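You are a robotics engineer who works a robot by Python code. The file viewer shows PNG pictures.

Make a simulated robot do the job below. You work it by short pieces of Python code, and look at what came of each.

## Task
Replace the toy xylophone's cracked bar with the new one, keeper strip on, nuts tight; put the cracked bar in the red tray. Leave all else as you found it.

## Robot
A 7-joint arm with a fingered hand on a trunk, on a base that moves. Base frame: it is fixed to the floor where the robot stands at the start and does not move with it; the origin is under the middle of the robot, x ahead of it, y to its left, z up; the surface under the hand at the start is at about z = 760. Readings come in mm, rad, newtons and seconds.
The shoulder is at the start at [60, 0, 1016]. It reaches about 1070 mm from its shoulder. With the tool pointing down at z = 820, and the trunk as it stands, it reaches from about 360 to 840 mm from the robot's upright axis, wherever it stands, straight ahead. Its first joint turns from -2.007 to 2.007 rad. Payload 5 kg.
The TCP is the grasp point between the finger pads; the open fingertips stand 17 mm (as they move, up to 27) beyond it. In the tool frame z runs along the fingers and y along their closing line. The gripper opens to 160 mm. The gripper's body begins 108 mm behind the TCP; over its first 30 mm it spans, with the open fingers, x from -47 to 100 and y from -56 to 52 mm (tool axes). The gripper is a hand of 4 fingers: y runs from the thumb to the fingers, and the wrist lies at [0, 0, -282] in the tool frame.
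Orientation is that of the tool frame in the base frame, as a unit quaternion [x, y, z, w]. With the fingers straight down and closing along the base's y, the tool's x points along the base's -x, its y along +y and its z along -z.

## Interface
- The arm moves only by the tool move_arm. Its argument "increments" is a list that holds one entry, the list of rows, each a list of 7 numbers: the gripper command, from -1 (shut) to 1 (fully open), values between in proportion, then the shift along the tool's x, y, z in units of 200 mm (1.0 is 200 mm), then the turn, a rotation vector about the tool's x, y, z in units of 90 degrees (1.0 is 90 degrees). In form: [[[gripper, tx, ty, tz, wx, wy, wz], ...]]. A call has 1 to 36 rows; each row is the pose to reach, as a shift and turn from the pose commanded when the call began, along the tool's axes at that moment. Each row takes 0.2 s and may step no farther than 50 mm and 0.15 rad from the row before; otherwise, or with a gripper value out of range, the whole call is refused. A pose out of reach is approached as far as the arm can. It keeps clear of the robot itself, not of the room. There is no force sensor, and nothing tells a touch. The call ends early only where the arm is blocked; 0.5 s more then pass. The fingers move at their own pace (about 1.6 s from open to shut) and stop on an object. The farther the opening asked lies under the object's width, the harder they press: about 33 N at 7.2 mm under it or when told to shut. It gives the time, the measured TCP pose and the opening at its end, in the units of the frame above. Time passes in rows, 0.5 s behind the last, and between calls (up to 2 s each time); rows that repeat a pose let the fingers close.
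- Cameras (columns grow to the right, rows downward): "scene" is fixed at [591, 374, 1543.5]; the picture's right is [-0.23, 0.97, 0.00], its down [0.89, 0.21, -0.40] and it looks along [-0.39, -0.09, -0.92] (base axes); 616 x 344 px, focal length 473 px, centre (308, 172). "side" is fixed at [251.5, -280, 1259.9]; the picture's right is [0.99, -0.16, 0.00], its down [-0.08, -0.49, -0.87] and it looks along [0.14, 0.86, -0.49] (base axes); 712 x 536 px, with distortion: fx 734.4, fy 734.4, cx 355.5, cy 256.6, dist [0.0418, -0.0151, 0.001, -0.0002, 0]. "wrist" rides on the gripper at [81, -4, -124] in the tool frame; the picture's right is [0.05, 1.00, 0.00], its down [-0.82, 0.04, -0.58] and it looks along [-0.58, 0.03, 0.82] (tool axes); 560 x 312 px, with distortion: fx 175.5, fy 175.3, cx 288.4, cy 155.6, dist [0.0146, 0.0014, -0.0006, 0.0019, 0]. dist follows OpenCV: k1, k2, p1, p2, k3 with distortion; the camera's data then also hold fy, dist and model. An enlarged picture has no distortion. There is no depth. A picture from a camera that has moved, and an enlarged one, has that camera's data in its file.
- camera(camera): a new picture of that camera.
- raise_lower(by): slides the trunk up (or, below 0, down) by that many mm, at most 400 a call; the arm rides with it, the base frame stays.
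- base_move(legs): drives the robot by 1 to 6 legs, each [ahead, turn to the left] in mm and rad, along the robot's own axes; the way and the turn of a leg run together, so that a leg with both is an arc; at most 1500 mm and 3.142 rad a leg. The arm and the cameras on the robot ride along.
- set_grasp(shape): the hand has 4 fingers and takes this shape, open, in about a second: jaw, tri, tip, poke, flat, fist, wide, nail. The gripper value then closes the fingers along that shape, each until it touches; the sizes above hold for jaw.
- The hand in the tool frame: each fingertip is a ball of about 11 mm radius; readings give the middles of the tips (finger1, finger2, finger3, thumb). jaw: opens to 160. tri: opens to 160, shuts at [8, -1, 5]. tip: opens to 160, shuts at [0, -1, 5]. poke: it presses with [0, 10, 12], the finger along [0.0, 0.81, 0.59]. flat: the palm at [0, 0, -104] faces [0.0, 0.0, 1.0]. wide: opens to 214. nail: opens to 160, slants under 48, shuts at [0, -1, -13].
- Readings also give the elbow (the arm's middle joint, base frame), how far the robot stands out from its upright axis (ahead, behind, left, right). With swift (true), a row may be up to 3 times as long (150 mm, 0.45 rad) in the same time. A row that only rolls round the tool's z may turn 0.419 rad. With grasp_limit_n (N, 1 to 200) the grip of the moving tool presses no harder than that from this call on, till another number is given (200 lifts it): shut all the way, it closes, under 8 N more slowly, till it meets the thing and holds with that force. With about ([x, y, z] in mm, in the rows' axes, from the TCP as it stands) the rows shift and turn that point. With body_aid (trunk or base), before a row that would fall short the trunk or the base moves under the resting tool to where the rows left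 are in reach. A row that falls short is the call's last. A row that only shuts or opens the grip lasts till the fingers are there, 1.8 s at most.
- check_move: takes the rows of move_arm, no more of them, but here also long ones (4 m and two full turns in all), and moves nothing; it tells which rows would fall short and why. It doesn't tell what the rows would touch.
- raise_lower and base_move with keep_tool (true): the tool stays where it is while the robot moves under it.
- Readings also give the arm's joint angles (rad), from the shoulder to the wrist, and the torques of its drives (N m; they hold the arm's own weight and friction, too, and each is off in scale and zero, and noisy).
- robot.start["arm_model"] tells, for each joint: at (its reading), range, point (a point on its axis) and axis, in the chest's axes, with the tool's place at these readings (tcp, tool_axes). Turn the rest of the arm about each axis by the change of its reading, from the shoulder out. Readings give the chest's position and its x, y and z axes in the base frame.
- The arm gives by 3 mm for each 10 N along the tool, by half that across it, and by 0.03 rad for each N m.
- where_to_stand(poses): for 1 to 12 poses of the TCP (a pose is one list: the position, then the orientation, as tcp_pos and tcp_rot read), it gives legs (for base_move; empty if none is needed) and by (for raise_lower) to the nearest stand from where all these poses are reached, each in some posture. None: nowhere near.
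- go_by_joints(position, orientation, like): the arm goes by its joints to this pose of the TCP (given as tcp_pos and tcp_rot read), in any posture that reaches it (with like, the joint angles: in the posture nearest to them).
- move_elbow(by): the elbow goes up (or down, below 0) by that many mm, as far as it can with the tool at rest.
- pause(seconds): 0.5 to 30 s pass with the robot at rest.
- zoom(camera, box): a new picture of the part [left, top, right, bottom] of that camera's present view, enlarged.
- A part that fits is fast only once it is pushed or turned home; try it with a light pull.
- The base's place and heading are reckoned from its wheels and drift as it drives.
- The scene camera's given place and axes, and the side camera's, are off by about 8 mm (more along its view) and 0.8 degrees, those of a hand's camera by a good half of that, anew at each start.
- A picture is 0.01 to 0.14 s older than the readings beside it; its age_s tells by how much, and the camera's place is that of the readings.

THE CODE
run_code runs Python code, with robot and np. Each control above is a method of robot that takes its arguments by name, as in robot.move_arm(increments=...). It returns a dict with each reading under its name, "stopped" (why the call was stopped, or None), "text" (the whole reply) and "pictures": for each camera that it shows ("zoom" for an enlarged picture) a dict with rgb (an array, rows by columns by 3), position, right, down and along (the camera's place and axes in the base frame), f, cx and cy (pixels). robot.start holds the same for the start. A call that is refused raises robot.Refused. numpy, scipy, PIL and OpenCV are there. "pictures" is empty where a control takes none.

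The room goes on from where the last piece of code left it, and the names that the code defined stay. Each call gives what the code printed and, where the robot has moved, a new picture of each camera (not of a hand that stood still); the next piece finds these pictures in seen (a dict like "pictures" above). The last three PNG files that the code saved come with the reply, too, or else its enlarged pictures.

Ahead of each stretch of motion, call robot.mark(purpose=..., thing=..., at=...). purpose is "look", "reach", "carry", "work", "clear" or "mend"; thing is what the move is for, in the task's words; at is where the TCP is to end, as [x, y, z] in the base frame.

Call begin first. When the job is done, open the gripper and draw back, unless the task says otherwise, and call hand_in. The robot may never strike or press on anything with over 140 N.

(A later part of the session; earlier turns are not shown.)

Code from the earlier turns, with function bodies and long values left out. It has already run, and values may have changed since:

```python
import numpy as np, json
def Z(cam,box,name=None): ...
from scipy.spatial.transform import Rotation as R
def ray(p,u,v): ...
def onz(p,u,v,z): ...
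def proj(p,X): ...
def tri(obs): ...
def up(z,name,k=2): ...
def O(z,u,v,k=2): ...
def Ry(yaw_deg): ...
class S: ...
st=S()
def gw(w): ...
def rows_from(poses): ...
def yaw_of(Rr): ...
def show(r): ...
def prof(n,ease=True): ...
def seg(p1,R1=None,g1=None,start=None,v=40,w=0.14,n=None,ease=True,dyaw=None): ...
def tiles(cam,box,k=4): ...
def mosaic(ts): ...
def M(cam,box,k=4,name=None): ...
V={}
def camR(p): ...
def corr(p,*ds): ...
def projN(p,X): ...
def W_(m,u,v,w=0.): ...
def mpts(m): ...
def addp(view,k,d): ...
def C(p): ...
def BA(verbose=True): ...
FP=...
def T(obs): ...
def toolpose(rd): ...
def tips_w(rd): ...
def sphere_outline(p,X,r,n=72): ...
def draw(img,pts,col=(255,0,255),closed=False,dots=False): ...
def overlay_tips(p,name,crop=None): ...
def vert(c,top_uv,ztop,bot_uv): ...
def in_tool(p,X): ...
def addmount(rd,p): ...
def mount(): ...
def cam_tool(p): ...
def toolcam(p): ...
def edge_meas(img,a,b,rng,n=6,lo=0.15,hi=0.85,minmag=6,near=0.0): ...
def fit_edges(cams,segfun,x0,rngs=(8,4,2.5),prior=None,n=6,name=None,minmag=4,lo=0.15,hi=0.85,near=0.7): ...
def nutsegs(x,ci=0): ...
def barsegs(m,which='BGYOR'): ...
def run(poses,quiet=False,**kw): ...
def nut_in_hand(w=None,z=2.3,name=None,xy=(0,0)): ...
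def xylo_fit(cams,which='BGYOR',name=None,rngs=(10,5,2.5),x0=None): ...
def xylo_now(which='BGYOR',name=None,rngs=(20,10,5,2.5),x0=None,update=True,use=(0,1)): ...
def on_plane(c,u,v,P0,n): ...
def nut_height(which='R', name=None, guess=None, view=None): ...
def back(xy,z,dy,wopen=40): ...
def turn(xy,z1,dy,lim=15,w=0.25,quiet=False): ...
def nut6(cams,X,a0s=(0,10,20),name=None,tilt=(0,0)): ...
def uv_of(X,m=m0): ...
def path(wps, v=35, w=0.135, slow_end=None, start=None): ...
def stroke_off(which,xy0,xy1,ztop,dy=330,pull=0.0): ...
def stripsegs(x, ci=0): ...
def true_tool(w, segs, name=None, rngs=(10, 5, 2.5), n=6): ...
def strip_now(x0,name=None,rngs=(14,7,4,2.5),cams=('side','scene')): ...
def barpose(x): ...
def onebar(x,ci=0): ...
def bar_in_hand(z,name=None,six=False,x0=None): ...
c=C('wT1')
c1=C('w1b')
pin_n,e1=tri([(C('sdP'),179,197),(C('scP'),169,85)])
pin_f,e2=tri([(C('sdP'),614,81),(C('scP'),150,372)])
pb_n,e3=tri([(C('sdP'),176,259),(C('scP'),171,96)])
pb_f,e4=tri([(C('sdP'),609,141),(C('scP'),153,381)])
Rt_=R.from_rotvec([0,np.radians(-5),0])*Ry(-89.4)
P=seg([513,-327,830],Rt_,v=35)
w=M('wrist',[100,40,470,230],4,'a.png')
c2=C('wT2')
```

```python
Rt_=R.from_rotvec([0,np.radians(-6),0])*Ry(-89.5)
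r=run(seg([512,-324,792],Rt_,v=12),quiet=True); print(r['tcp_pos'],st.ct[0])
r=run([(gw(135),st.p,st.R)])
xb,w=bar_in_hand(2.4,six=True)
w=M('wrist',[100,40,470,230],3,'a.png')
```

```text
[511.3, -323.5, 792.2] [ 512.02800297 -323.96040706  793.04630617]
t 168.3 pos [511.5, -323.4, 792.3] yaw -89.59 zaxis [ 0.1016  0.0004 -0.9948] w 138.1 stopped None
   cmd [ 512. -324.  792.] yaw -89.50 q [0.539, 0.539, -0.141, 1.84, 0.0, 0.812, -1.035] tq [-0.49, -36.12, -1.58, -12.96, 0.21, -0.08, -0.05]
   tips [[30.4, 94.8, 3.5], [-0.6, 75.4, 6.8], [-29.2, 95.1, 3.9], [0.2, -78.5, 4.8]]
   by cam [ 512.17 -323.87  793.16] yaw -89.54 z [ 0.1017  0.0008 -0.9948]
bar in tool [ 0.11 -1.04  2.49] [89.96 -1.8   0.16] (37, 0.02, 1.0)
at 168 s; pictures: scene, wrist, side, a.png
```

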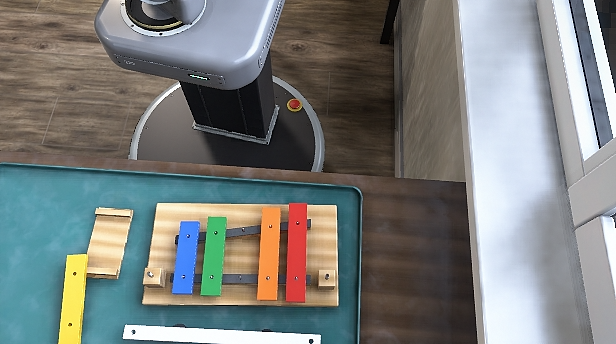

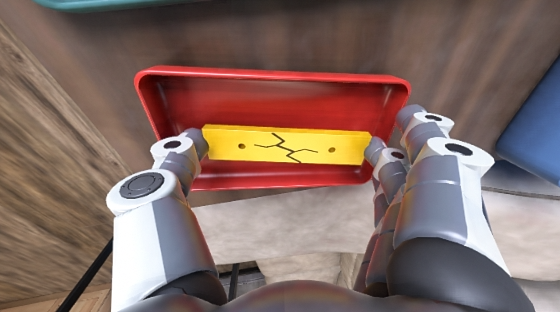

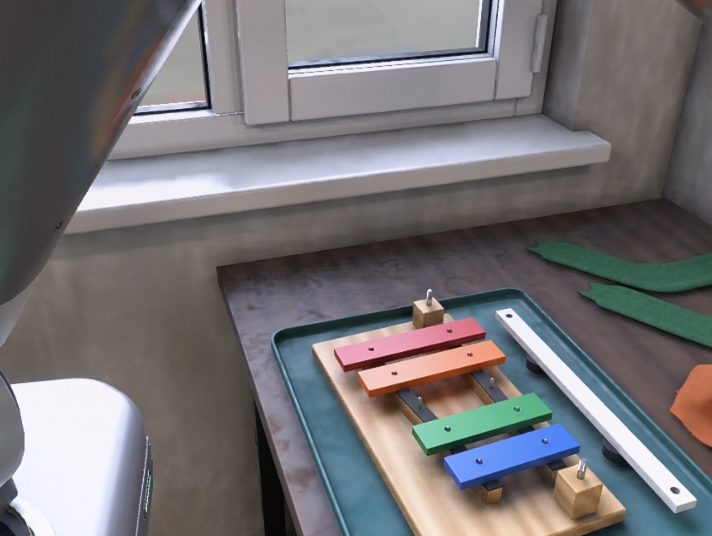

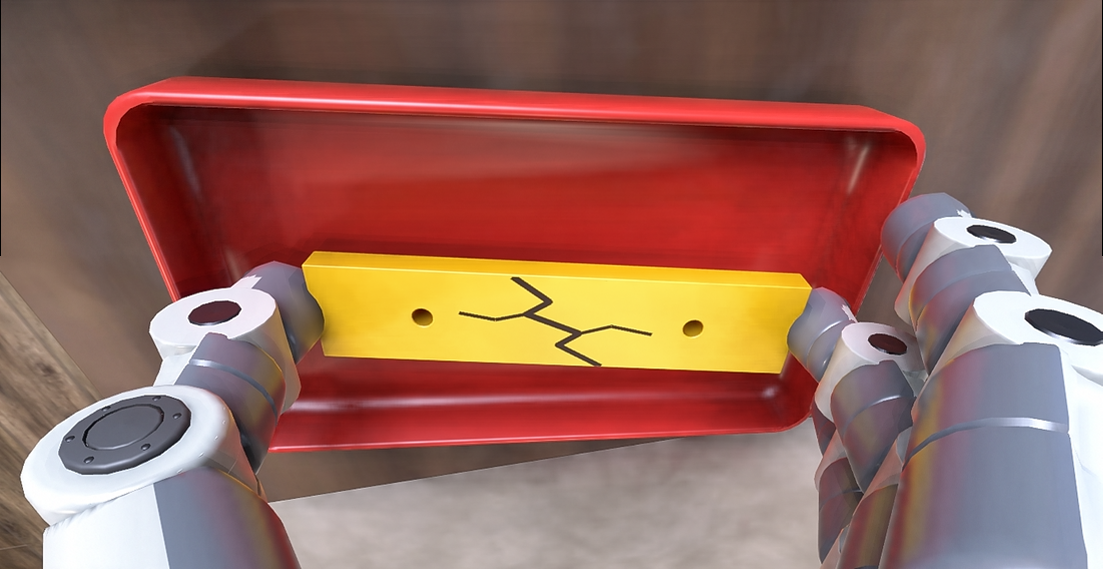

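```python
p=st.p+[0,0,-1.3]
r=run([(gw(135),p,st.R),(gw(146),p,st.R),(gw(146),p,st.R)],quiet=True); print(r['gripper_width'],r['fingertips'])
robot.mark(purpose='clear',thing='cracked bar',at=[512,-315,850])
r=run(seg([510,-320,845],Ry(-92),v=20))
w=M('wrist',[100,20,470,230],3,'a.png'); V['wT3']=w
```

```text
146.8 [[29.7, 122.6, -11.8], [0.0, 83.6, 7.7], [-29.8, 122.5, -13.6], [0.5, -85.8, 5.0]]
t 171.1 pos [510.4, -320.0, 845.7] yaw -92.11 zaxis [-0.0001 -0.0057 -1.    ] w 146.8 stopped None
   cmd [ 510. -320.  845.] yaw -92.00 q [0.452, 0.499, -0.209, 1.745, -0.164, 1.061, -0.96] tq [-0.55, -34.63, -2.37, -13.79, -0.01, -0.14, -0.02]
   tips [[30.3, 124.0, -15.7], [0.0, 83.6, 7.7], [-30.5, 125.2, -14.9], [-0.1, -85.0, 5.3]]
   by cam [ 509.43 -320.25  846.37] yaw -92.20 z [-0.     -0.0045 -1.    ]
at 171 s; pictures: scene, wrist, side, a.png
```

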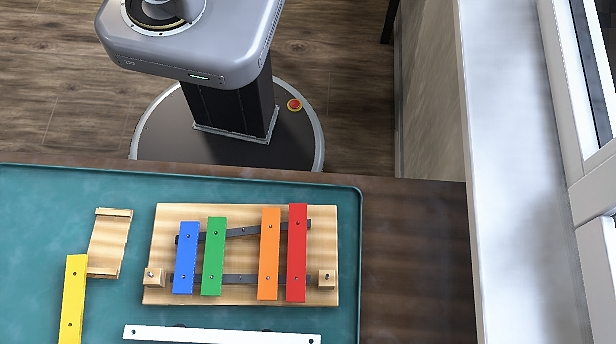

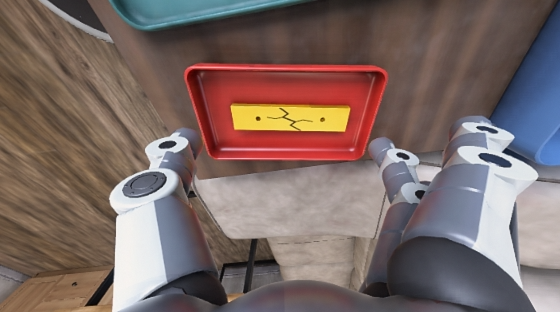

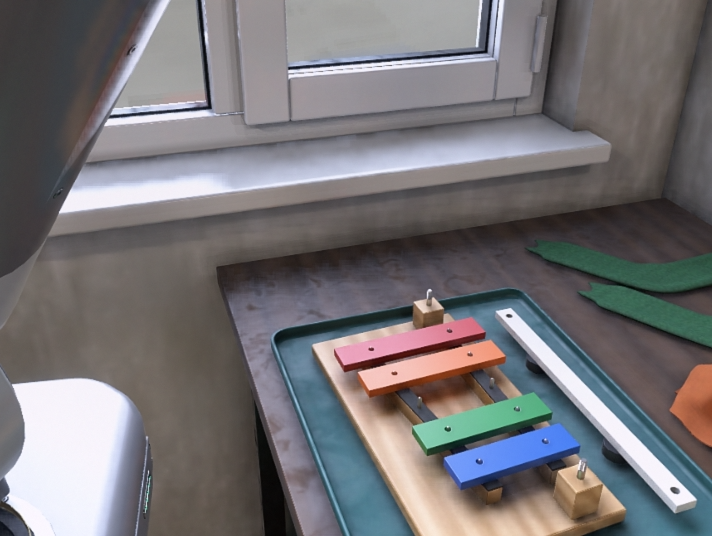

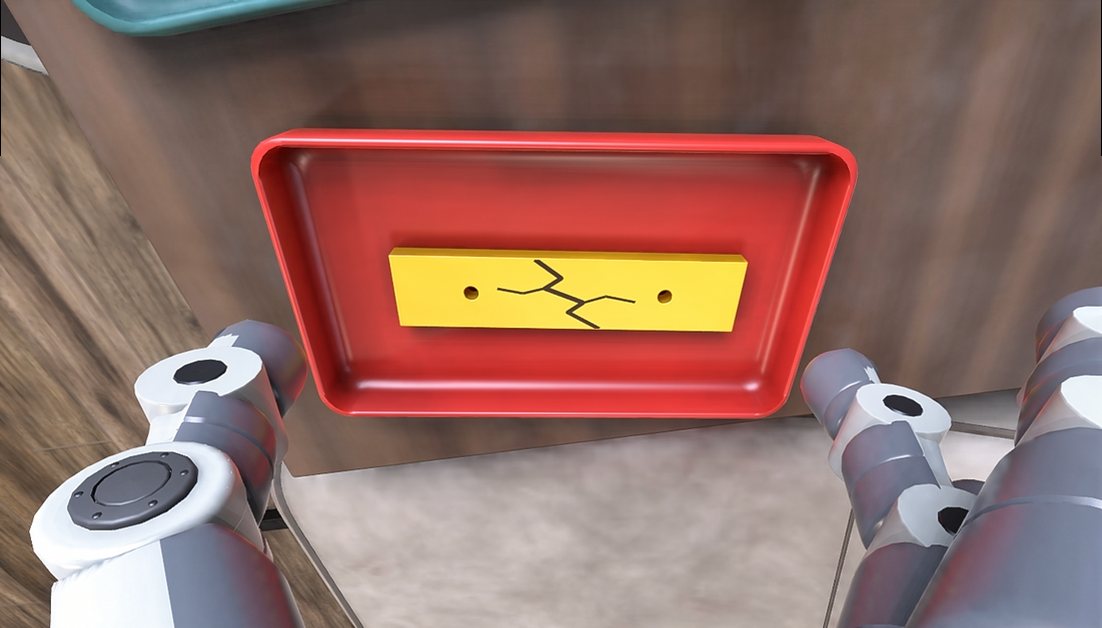

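```python
V['scN']=M('scene',[50,200,145,344],5)
x0=np.array([558,-4,780.3,np.radians(16.5),0,np.radians(7.9)])
xn,q=fit_edges([C('scN'),C('w1'),C('w2'),C('w0')],onebar,x0,rngs=(10,5,2.5),n=5,prior=[5,5,5,.1,.1,.1]); print('new bar',xn[:3].round(2),np.degrees(xn[3:]).round(2),q)
robot.mark(purpose='reach',thing='new bar',at=[558,-4,783])
dy=np.degrees(xn[3])-180-yaw_of(st.R)
P=path([([525,-200,868],dy*0.35,gw(100)),([553,-30,850],dy*0.95,gw(48)),([*xn[:2],815],dy,gw(46))],v=45)
print(len(P)); r=run(P)
w=M('wrist',[200,10,380,250],4,'a.png'); V['wN']=w
```

```text
new bar [557.59  -3.46 779.76] [16.59 -0.94  7.69] (152, 0.42, 0.82)
11
t 173.7 pos [555.1, -0.4, 816.7] yaw -163.45 zaxis [-0.004  -0.0006 -1.    ] w 45.2 stopped None
   cmd [557.6  -3.5 815. ] yaw -163.41 q [-0.272, 0.443, -0.326, 1.946, -0.045, 0.916, 0.874] tq [0.13, -31.63, -2.53, -12.09, 0.06, -0.19, -0.06]
   tips [[29.8, 122.3, -12.2], [-0.2, 32.2, 5.7], [-29.9, 123.2, -13.9], [-0.2, -35.9, 3.3]]
   by cam [556.98  -0.84 817.33] yaw -163.43 z [-0.0029 -0.0001 -1.    ]
at 174 s; pictures: scene, wrist, side, a.png
```

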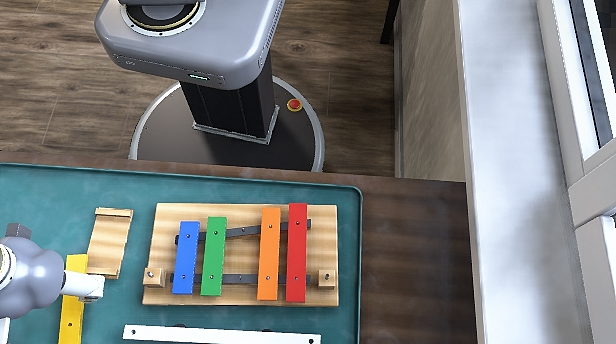

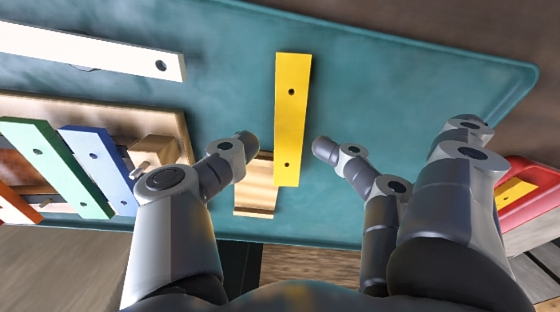

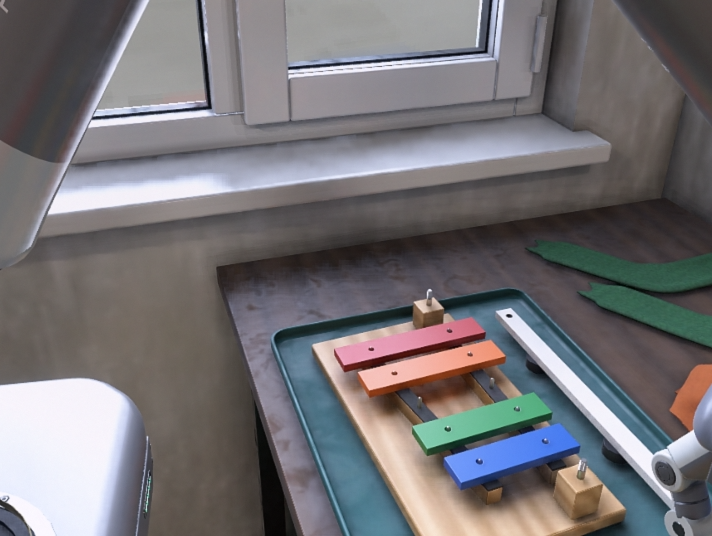

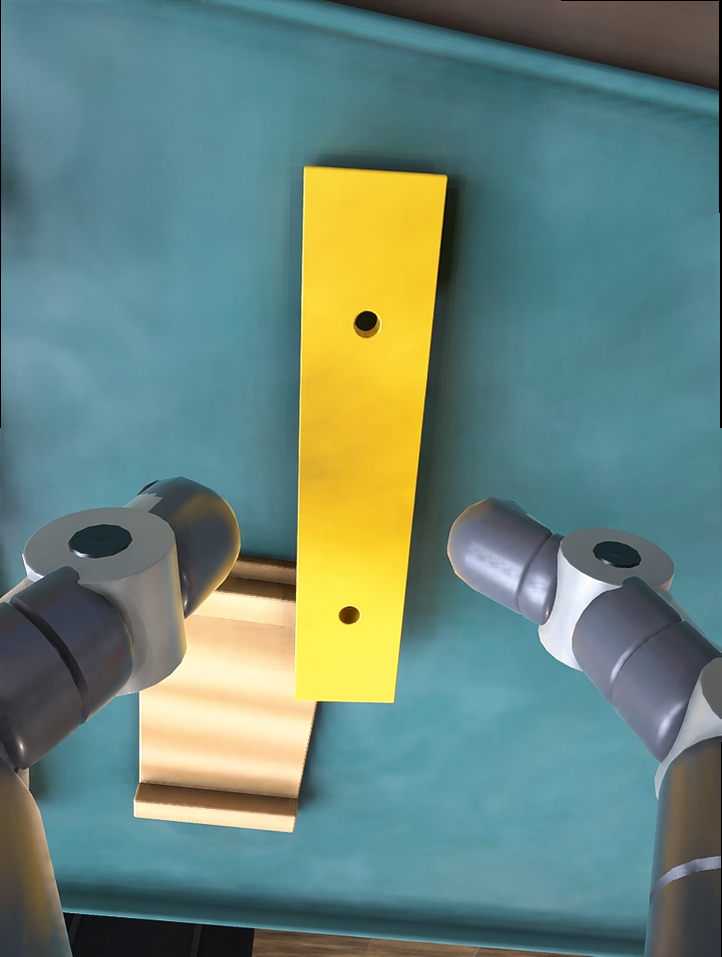

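```python
tc=toolcam(w)
xb,q=fit_edges([tc],onebar,[0,2,37.3,0,0,np.radians(-7.7)],rngs=(16,8,4,2.5),n=5,prior=[5,5,5,.1,.1,.1],name='a.png'); print('bar in tool',xb[:3].round(2),np.degrees(xb[3:]).round(2),q)
tp,Rt=cam_tool(w); print(tp,tp+Rt.apply(xb[:3]))
tp,Rt=true_tool(w,onebar(xn))
# rest
FR={'rail_near_nL':[('w1',131,921),('wN',135,816)],'rail_near_nR':[('w1',123,1044),('wN',293,831),('w0',49,265)],'rail_near_fR':[('w1',148,1047),('wN',296,813),('w0',73,293)],
    'rail_far_fL':FP['rest_rail_far_fL'],'rail_far_nL':FP['rest_rail_far_nL']}
for k,o in FR.items(): print(k,T(o))
V['scR']=M('scene',[75,200,145,290],6,'b.png')
```

```text
bar in tool [-0.69  1.19 33.04] [-0.14 -0.33 -5.49] (40, 0.01, 1.0)
[556.98348496  -0.83640106 817.32528514] [556.56947383  -2.17743193 784.28538554]
true tool [559.19  -2.13 812.75] yaw -163.63 z [-0.0385 -0.0015 -0.9993] minus cmd [ 1.6   1.33 -2.25] -0.22 (48, 0.06, 1.0)
rail_near_nL (array([399.6,  28.5, 778.2]), [1.0, 1.0])
rail_near_nR (array([408.9, -29.6, 777.9]), [0.7, 0.7, 0.4])
rail_near_fR (array([418.5, -28. , 777.5]), [0.6, 0.3, 0.3])
rail_far_fL (array([506.5,  46.2, 776.2]), [0.6, 0.5, 0.8])
rail_far_nL (array([497.6,  44.6, 777. ]), [0.6, 0.6, 0.5])
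at 174 s; pictures: a.png, b.png
```

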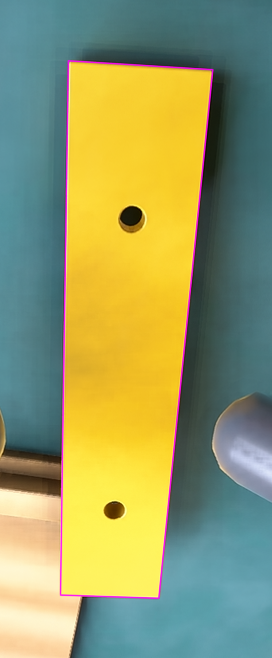

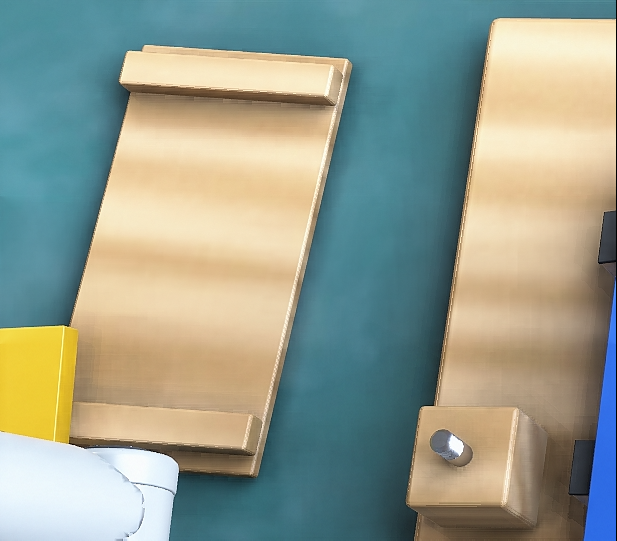

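```python
d=st.R.apply([-1.0,1.3,0])+[0,0,-33.3]
r=run(seg(st.p+d,g1=gw(44),v=14))
w=M('wrist',[200,10,380,250],4,'a.png'); tc=toolcam(w)
BL,BW=137.8,29.8
xb,q=fit_edges([tc],onebar,[0,0,3.5,0,0,np.radians(-7.7)],rngs=(16,8,4,2.5),n=5,prior=[5,5,5,.1,.1,.01]); print('bar in tool',xb[:3].round(2),np.degrees(xb[3:]).round(2),q)
```

```text
t 174.8 pos [554.4, -4.1, 783.0] yaw -163.45 zaxis [-0.004  -0.0006 -1.    ] w 44.3 stopped None
   cmd [557.   -5.  781.7] yaw -163.41 q [-0.248, 0.501, -0.309, 1.965, 0.01, 0.827, 0.866] tq [-0.31, -32.04, -3.14, -10.82, 0.04, -0.11, -0.03]
   tips [[31.2, 119.4, -10.4], [-0.2, 32.2, 5.7], [-29.8, 124.2, -13.6], [0.3, -34.9, 4.4]]
   by cam [555.38  -4.84 782.88] yaw -163.38 z [-0.0015  0.0011 -1.    ]
bar in tool [ 1.08 -1.73  0.93] [ 0.11  0.24 -6.69] (40, 0.04, 0.97)
at 175 s; pictures: scene, wrist, side, a.png
```

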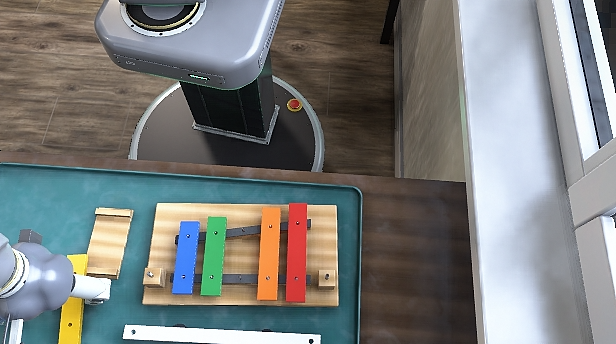

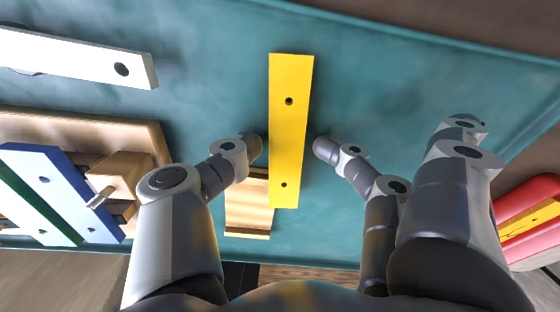

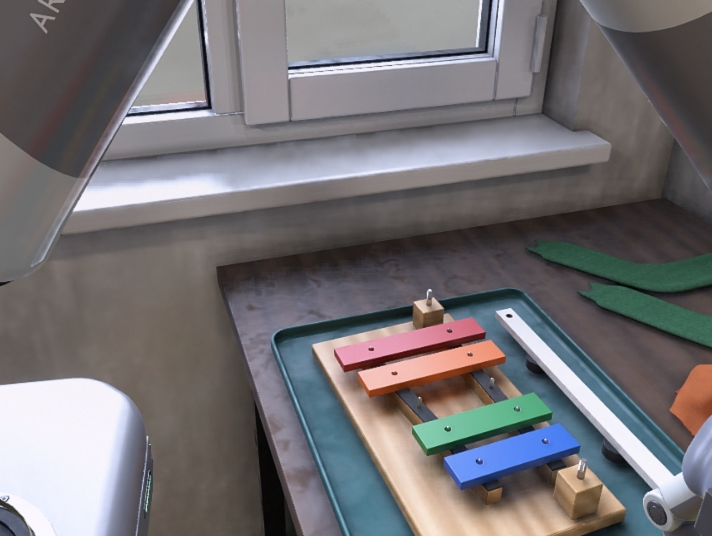

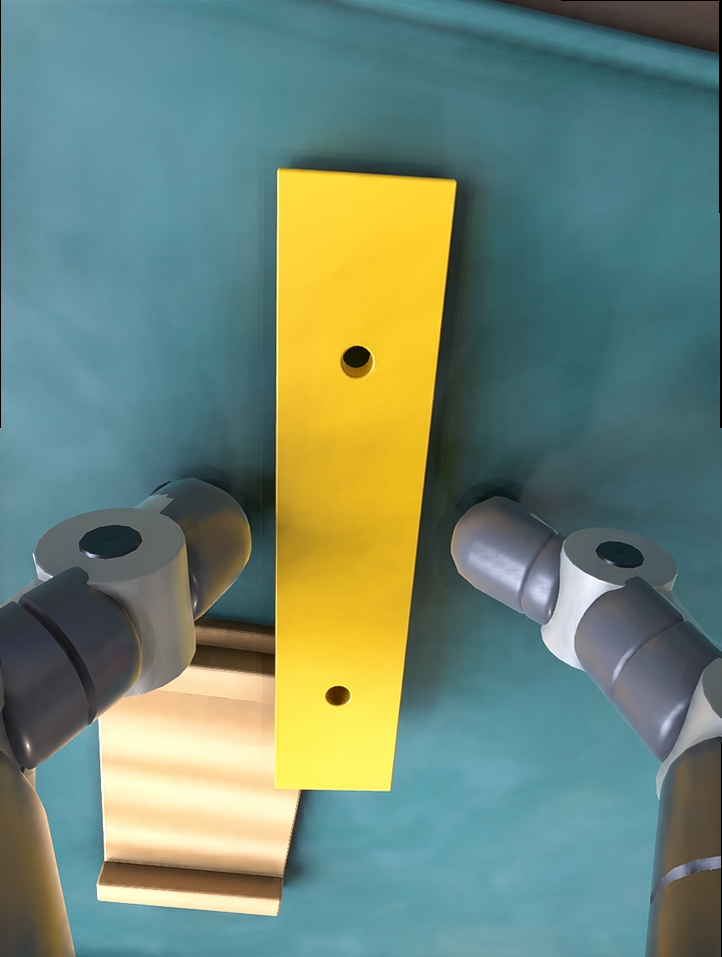

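```python
p=st.p+st.R.apply([0.5,-0.8,0])
r=run([(gw(44),p,st.R),(gw(20),p,st.R)],grasp_limit_n=20,quiet=True); print(r['gripper_width'],r['fingertips'])
robot.mark(purpose='carry',thing='new bar',at=[458,8,789])
r=run(seg(st.p+[0,0,28],v=8))
w=M('wrist',[200,10,380,250],4,'a.png'); tc=toolcam(w)
xb,q=fit_edges([tc],onebar,[0,0,2,0,0,np.radians(-7.7)],rngs=(24,12,6,2.5),n=5,prior=[5,5,5,.1,.1,.1],name='b.png'); print('bar in tool',xb[:3].round(2),np.degrees(xb[3:]).round(2),q)
```

```text
27.3 [[30.4, 112.6, -5.3], [0.3, 21.2, 5.1], [-29.7, 112.0, -5.1], [-0.1, -26.4, 3.2]]
t 177.7 pos [555.3, -5.5, 809.4] yaw -163.32 zaxis [-0.002  -0.0003 -1.    ] w 26.8 stopped None
   cmd [557.3  -4.1 809.7] yaw -163.41 q [-0.262, 0.452, -0.323, 1.957, -0.03, 0.892, 0.866] tq [-0.73, -30.99, -2.7, -12.75, -0.05, -0.08, -0.02]
   tips [[30.3, 93.6, 4.3], [0.2, 21.7, 6.3], [-30.1, 95.5, 4.4], [0.7, -25.5, 2.4]]
   by cam [554.98  -4.38 809.13] yaw -163.37 z [-0.0022  0.0015 -1.    ]
bar in tool [ 0.14 -1.33  0.44] [-0.13  0.75 -6.87] (39, 0.23, 0.92)
at 178 s; pictures: scene, wrist, side, a.png, b.png
```

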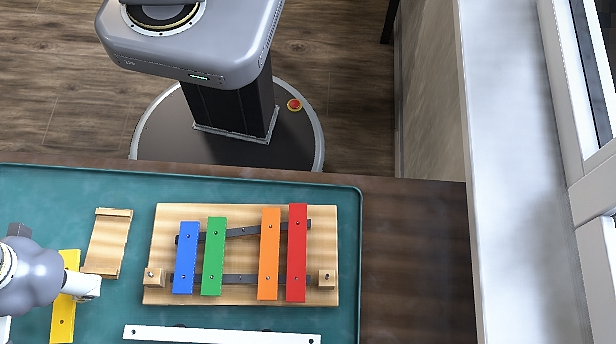

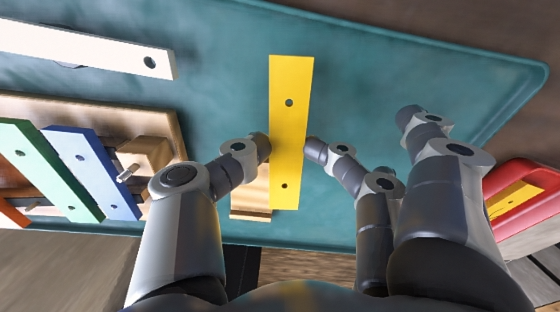

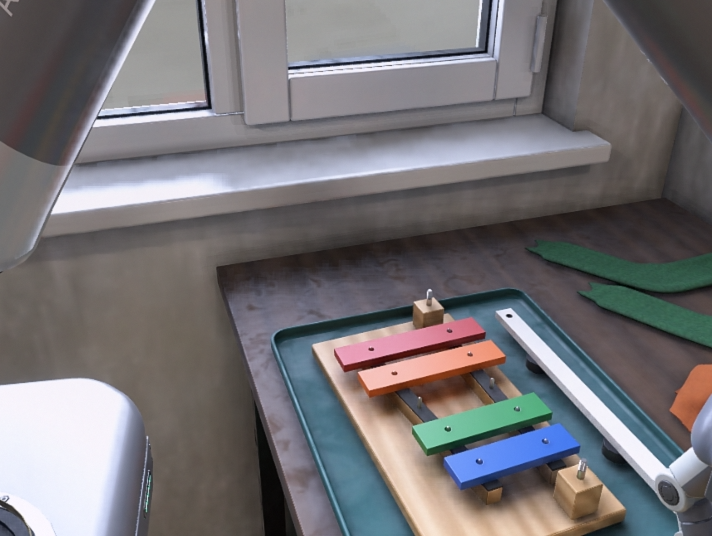

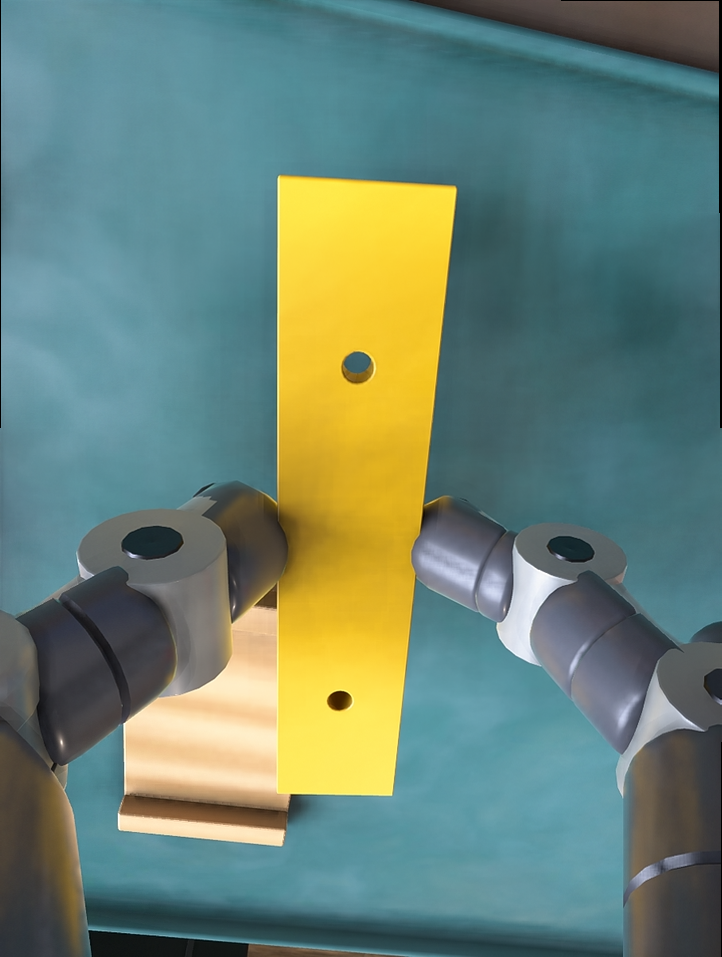

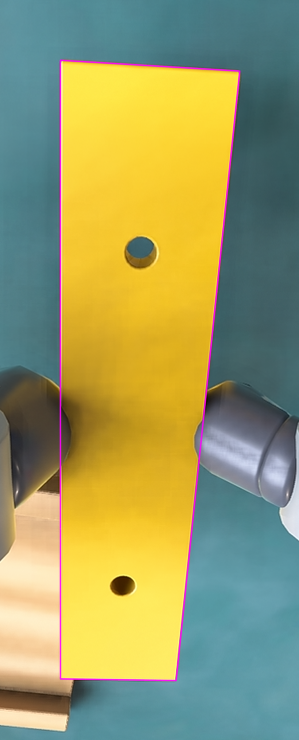

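```python
Rp=Ry(9.6-180)*R.from_rotvec([0,np.radians(7.3),0])
off=np.array([-2.0,-0.6,-0.3])  # measured minus commanded here
tgt=np.array([458,8.5,788.0])-Rp.apply([0,-1.3,0])-off
P=seg([tgt[0]+6,tgt[1],812],Rp,v=35,ease=False); P+=seg(tgt,start=P[-1],v=8)
print(len(P)); r=run(P)
w=M('wrist',[200,10,380,250],4,'a.png'); tc=toolcam(w)
xb,q=fit_edges([tc],onebar,xb,rngs=(24,12,6,2.5),n=5,prior=[5,5,5,.1,.1,.1]); print('bar in tool',xb[:3].round(2),np.degrees(xb[3:]).round(2),q)
V['scR2']=M('scene',[70,195,150,290],6,'b.png')
```

```text
8
t 179.6 pos [459.2, 7.8, 788.2] yaw -170.23 zaxis [ 0.1207  0.0183 -0.9925] w 26.8 stopped None
   cmd [460.2   7.8 788.3] yaw -170.40 q [-0.326, 0.246, -0.34, 2.365, 0.113, 0.501, 1.059] tq [0.06, -21.38, -1.31, -10.44, 0.1, -0.48, -0.08]
   tips [[30.3, 93.6, 4.3], [0.2, 21.7, 6.3], [-29.8, 94.8, 2.6], [0.7, -25.5, 2.4]]
   by cam [458.94   7.05 786.78] yaw -170.08 z [ 0.1209  0.0184 -0.9925]
bar in tool [ 0.22 -1.34  0.27] [-0.06  0.64 -6.81] (39, 0.01, 1.0)
at 180 s; pictures: scene, wrist, side, a.png, b.png
```

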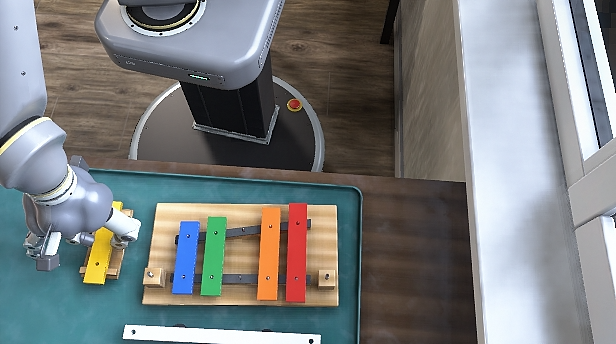

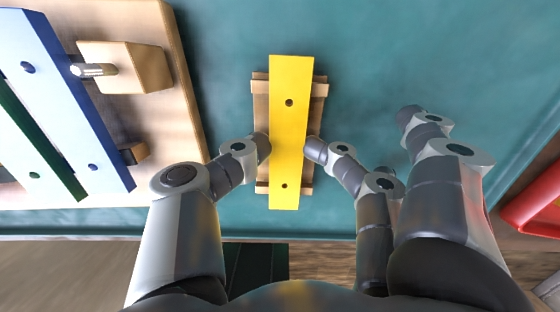

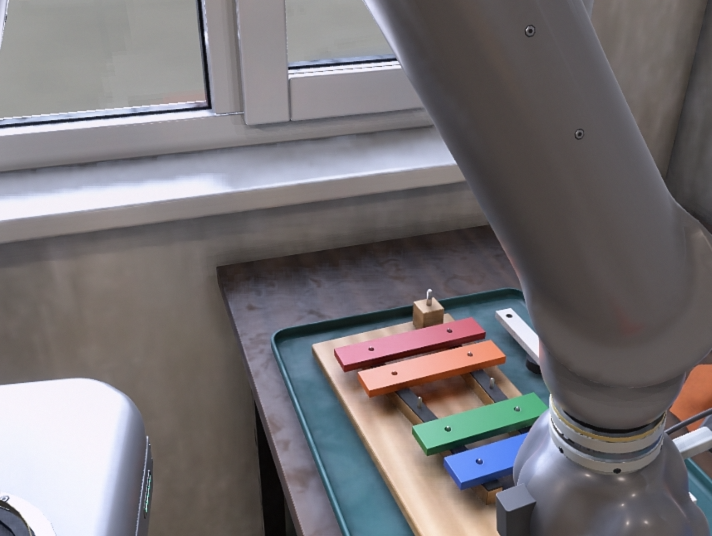

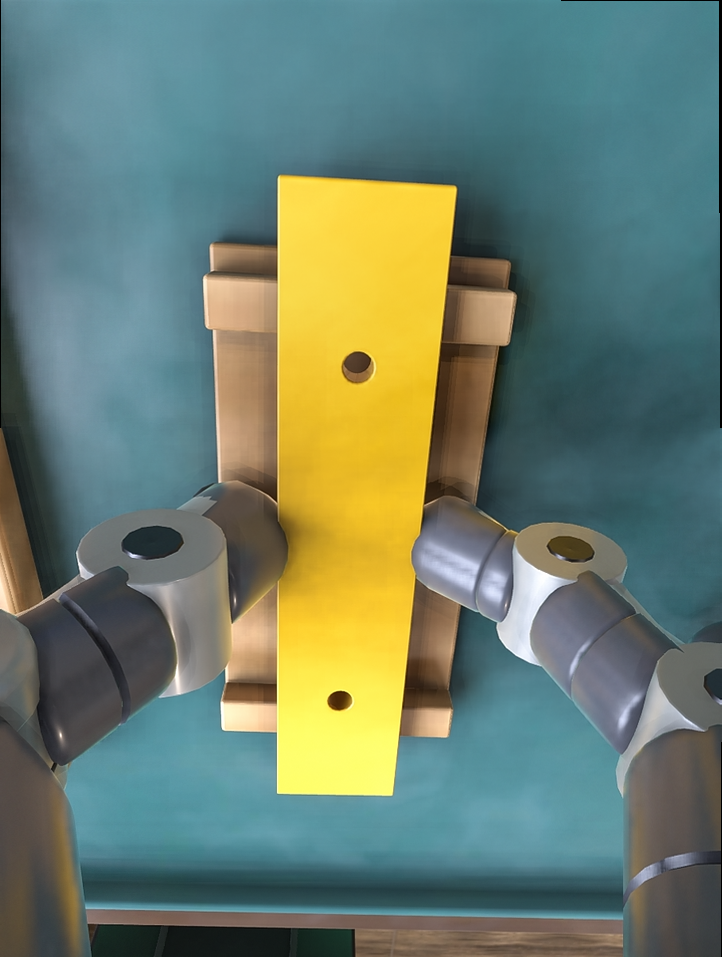

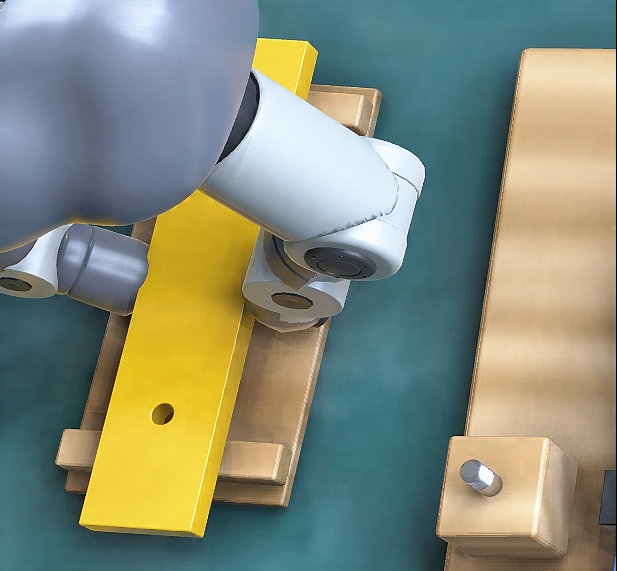

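```python
r=run([(gw(20),st.p+[0,0,-0.6],st.R),(gw(44),st.p+[0,0,-0.6],st.R)],quiet=True)
robot.mark(purpose='reach',thing='new bar',at=[458,8,787])
P=seg(st.p+[-3,0,28],v=16,ease=False)
P+=seg([459,8.2,832],Ry(-125),g1=1.0,start=P[-1],ease=False)
P+=seg([459,8.2,822],Ry(-80.4),start=P[-1],ease=False)
P+=[P[-1]]*0
print(len(P)); r=run(P)
w=M('wrist',[140,60,440,200],4,'a.png'); tc=toolcam(w)
BL,BW=137.4,29.5
xb,q=fit_edges([tc],onebar,[0,0,36,np.pi/2],rngs=(20,10,5,2.5),n=5,name='b.png'); print('bar in tool',xb[:3].round(2),np.degrees(xb[3:]).round(2),q)
```

```text
14
t 184.5 pos [458.5, 8.4, 821.6] yaw -80.18 zaxis [ 0.0018 -0.0041 -1.    ] w 158.9 stopped None
   cmd [459.    8.2 822. ] yaw -80.40 q [-0.147, 0.216, -0.133, 2.251, -0.164, 0.785, -0.389] tq [-0.16, -23.74, -0.74, -11.95, 0.04, -0.02, -0.01]
   tips [[29.8, 124.8, -15.0], [0.6, 91.2, 6.2], [-30.3, 123.6, -16.0], [0.1, -93.2, 3.8]]
   by cam [458.93   8.38 822.61] yaw -80.11 z [ 0.0007 -0.005  -1.    ]
bar in tool [-0.6   0.57 34.89] [89.68] (40, 0.25, 1.0)
at 184 s; pictures: scene, wrist, side, a.png, b.png
```

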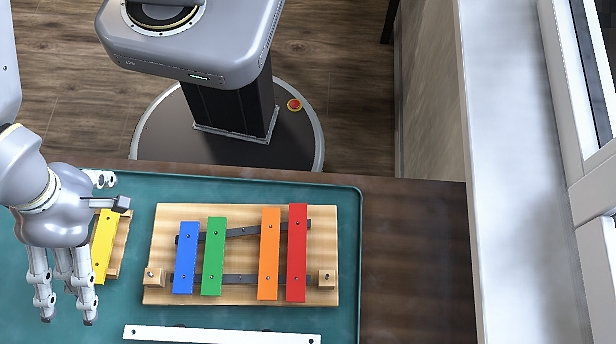

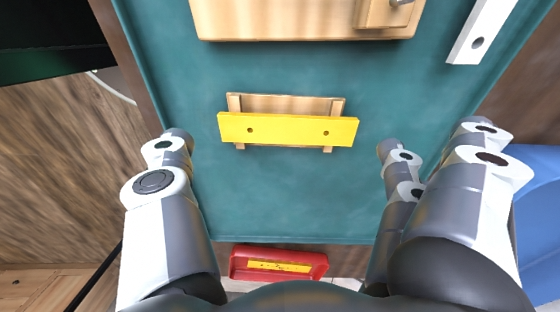

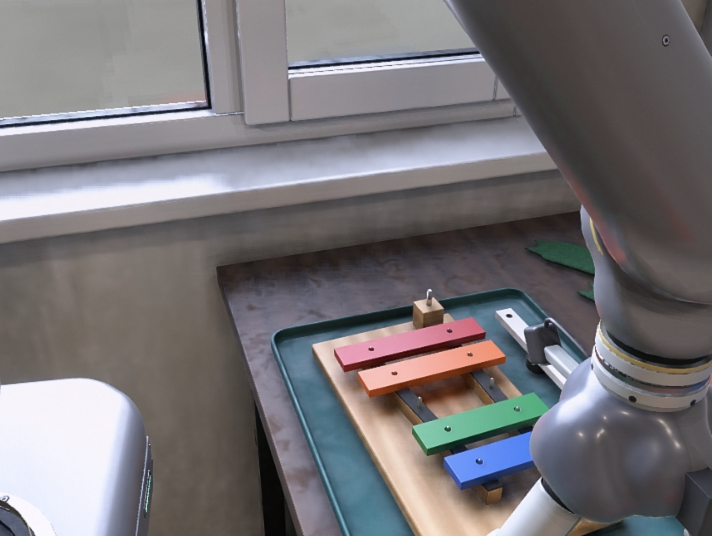

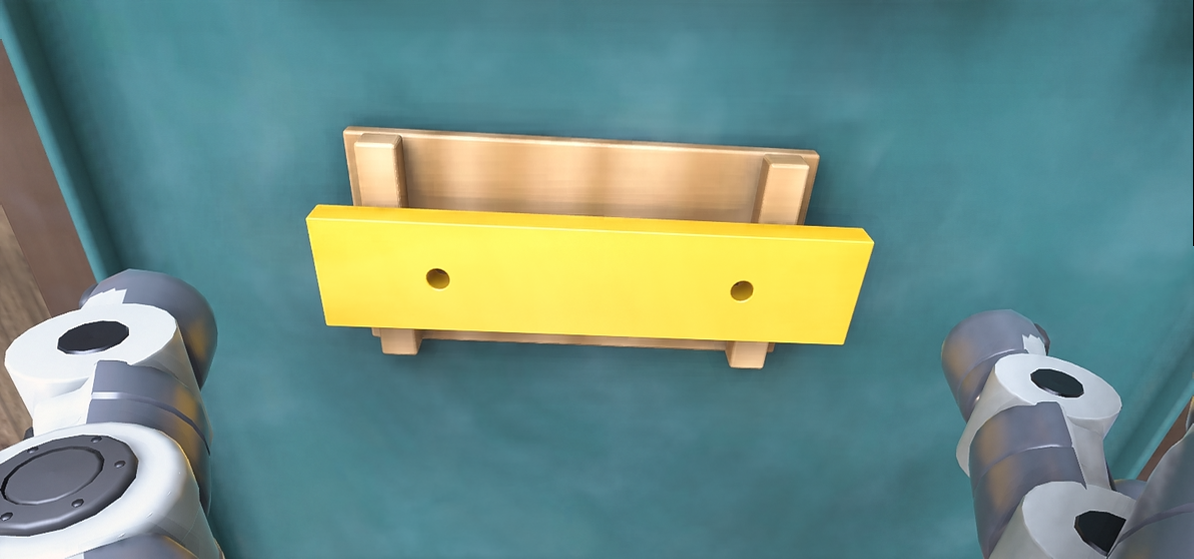

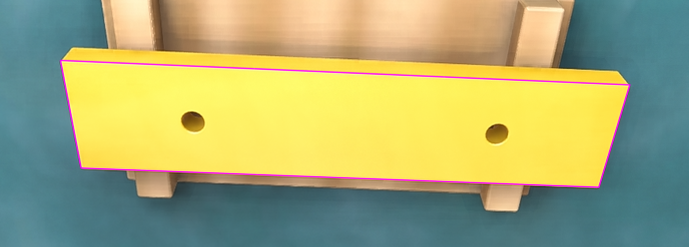

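```python
r=run(seg(st.p+st.R.apply([-0.6,0.9,34.0]),dyaw=0.3,g1=gw(152),v=14),quiet=True); print(r['tcp_pos'],st.ct[0])
xb,w=bar_in_hand(0.9)
if abs(xb[0])<1.5 and abs(xb[2]-0.9)<1.6:
    r=run([(gw(126),st.p,st.R)],grasp_limit_n=15,quiet=True); print(r['gripper_width'])
    robot.mark(purpose='carry',thing='new bar',at=[430,238.5,808])
    r=run(seg(st.p+[0,0,30],v=12))
    xb,w=bar_in_hand(1.5,name='a.png',six=True)
```

```text
[459.6, 8.6, 788.2] [459.83712255   7.93718632 788.89799211]
bar in tool [ 0.88 -1.02 -0.18] [89.74] (36, 0.08, 0.94)
144.5
t 187.5 pos [459.0, 7.5, 817.5] yaw -79.86 zaxis [ 0.0002 -0.0028 -1.    ] w 144.4 stopped None
   cmd [460.    7.8 818. ] yaw -80.10 q [-0.14, 0.229, -0.129, 2.25, -0.159, 0.773, -0.394] tq [-0.71, -23.95, -0.87, -11.79, 0.01, 0.05, 0.0]
   tips [[30.3, 94.4, 3.8], [-0.9, 74.0, 9.6], [-29.4, 94.8, 4.8], [0.0, -80.3, 6.5]]
   by cam [459.12   6.81 816.47] yaw -79.86 z [ 0.0003 -0.0046 -1.    ]
bar in tool [-0.55 -0.59 -0.93] [90.55 -0.48 -1.28] (38, 0.17, 0.95)
at 187 s; pictures: scene, wrist, side, a.png
```

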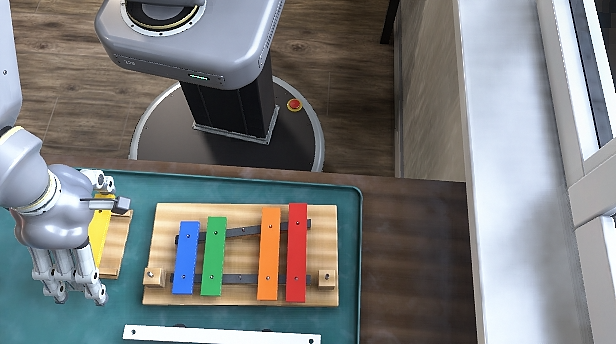

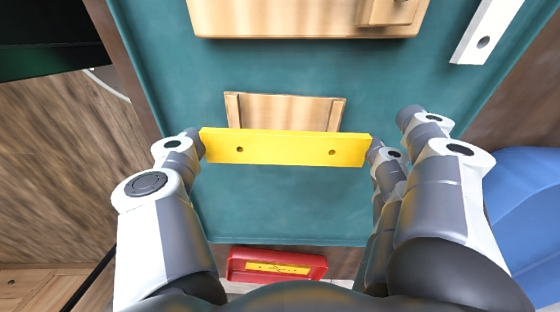

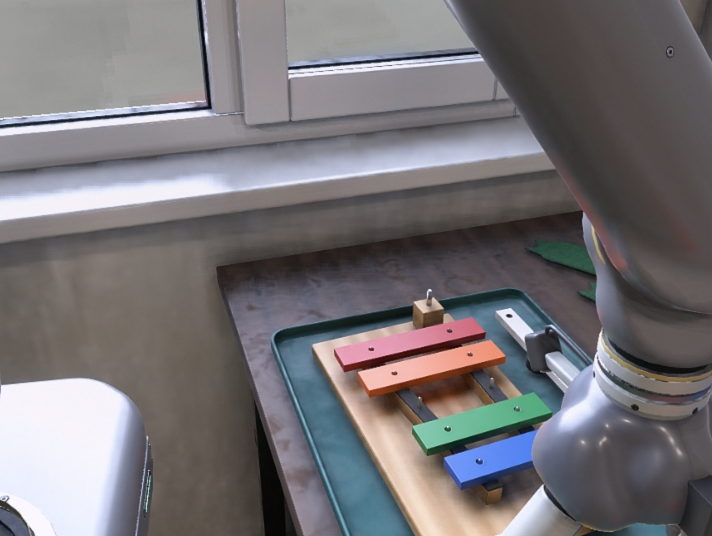

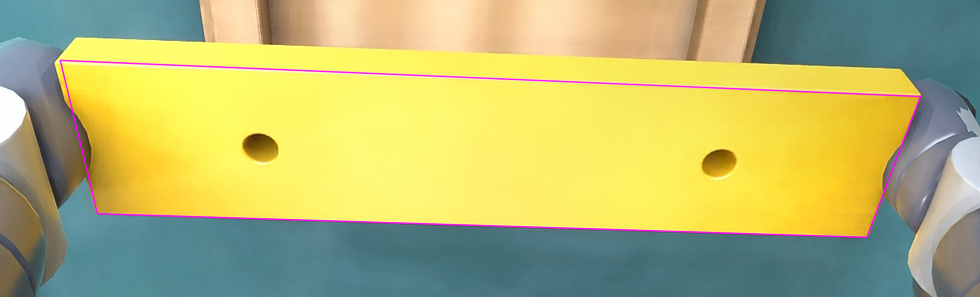

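```python
xb,w=bar_in_hand(-2,name='a.png',six=True,x0=[0,-1.2,-2,np.pi/2,0,-0.02])
dy=(13.2-90+0.4)-yaw_of(st.R)
P=path([([456,25,858],0,None),([436,205,866],dy,None),([430.8,238.8,845],dy,None),([430.8,238.8,824],dy,None)],v=40,slow_end=0.01)
print(len(P)); r=run(P)
xb,w=bar_in_hand(-2,six=True,x0=xb)
sdv=M('side',[375,335,545,435],5,'b.png')
w=M('wrist',[170,70,410,200],5,'c.png')
```

```text
bar in tool [-0.49 -1.72 -1.31] [89.54  0.67  0.01] (37, 0.02, 1.0)
9
t 189.9 pos [431.7, 238.3, 824.2] yaw -76.19 zaxis [ 0.0028  0.0003 -1.    ] w 144.4 stopped None
   cmd [430.8 238.8 824. ] yaw -76.40 q [-0.497, 0.297, 0.084, 2.124, -0.26, 0.84, 0.147] tq [-0.67, -27.02, 0.26, -11.98, -0.03, -0.12, 0.01]
   tips [[30.3, 94.4, 3.8], [-0.9, 74.0, 9.6], [-29.4, 94.8, 4.8], [0.0, -80.3, 6.5]]
   by cam [429.74 238.2  824.81] yaw -76.25 z [ 0.0021 -0.0008 -1.    ]
bar in tool [-0.31 -1.49 -1.22] [89.67 -0.87 -0.15] (38, 0.03, 0.97)
at 190 s; pictures: scene, wrist, side, a.png, b.png, c.png
```

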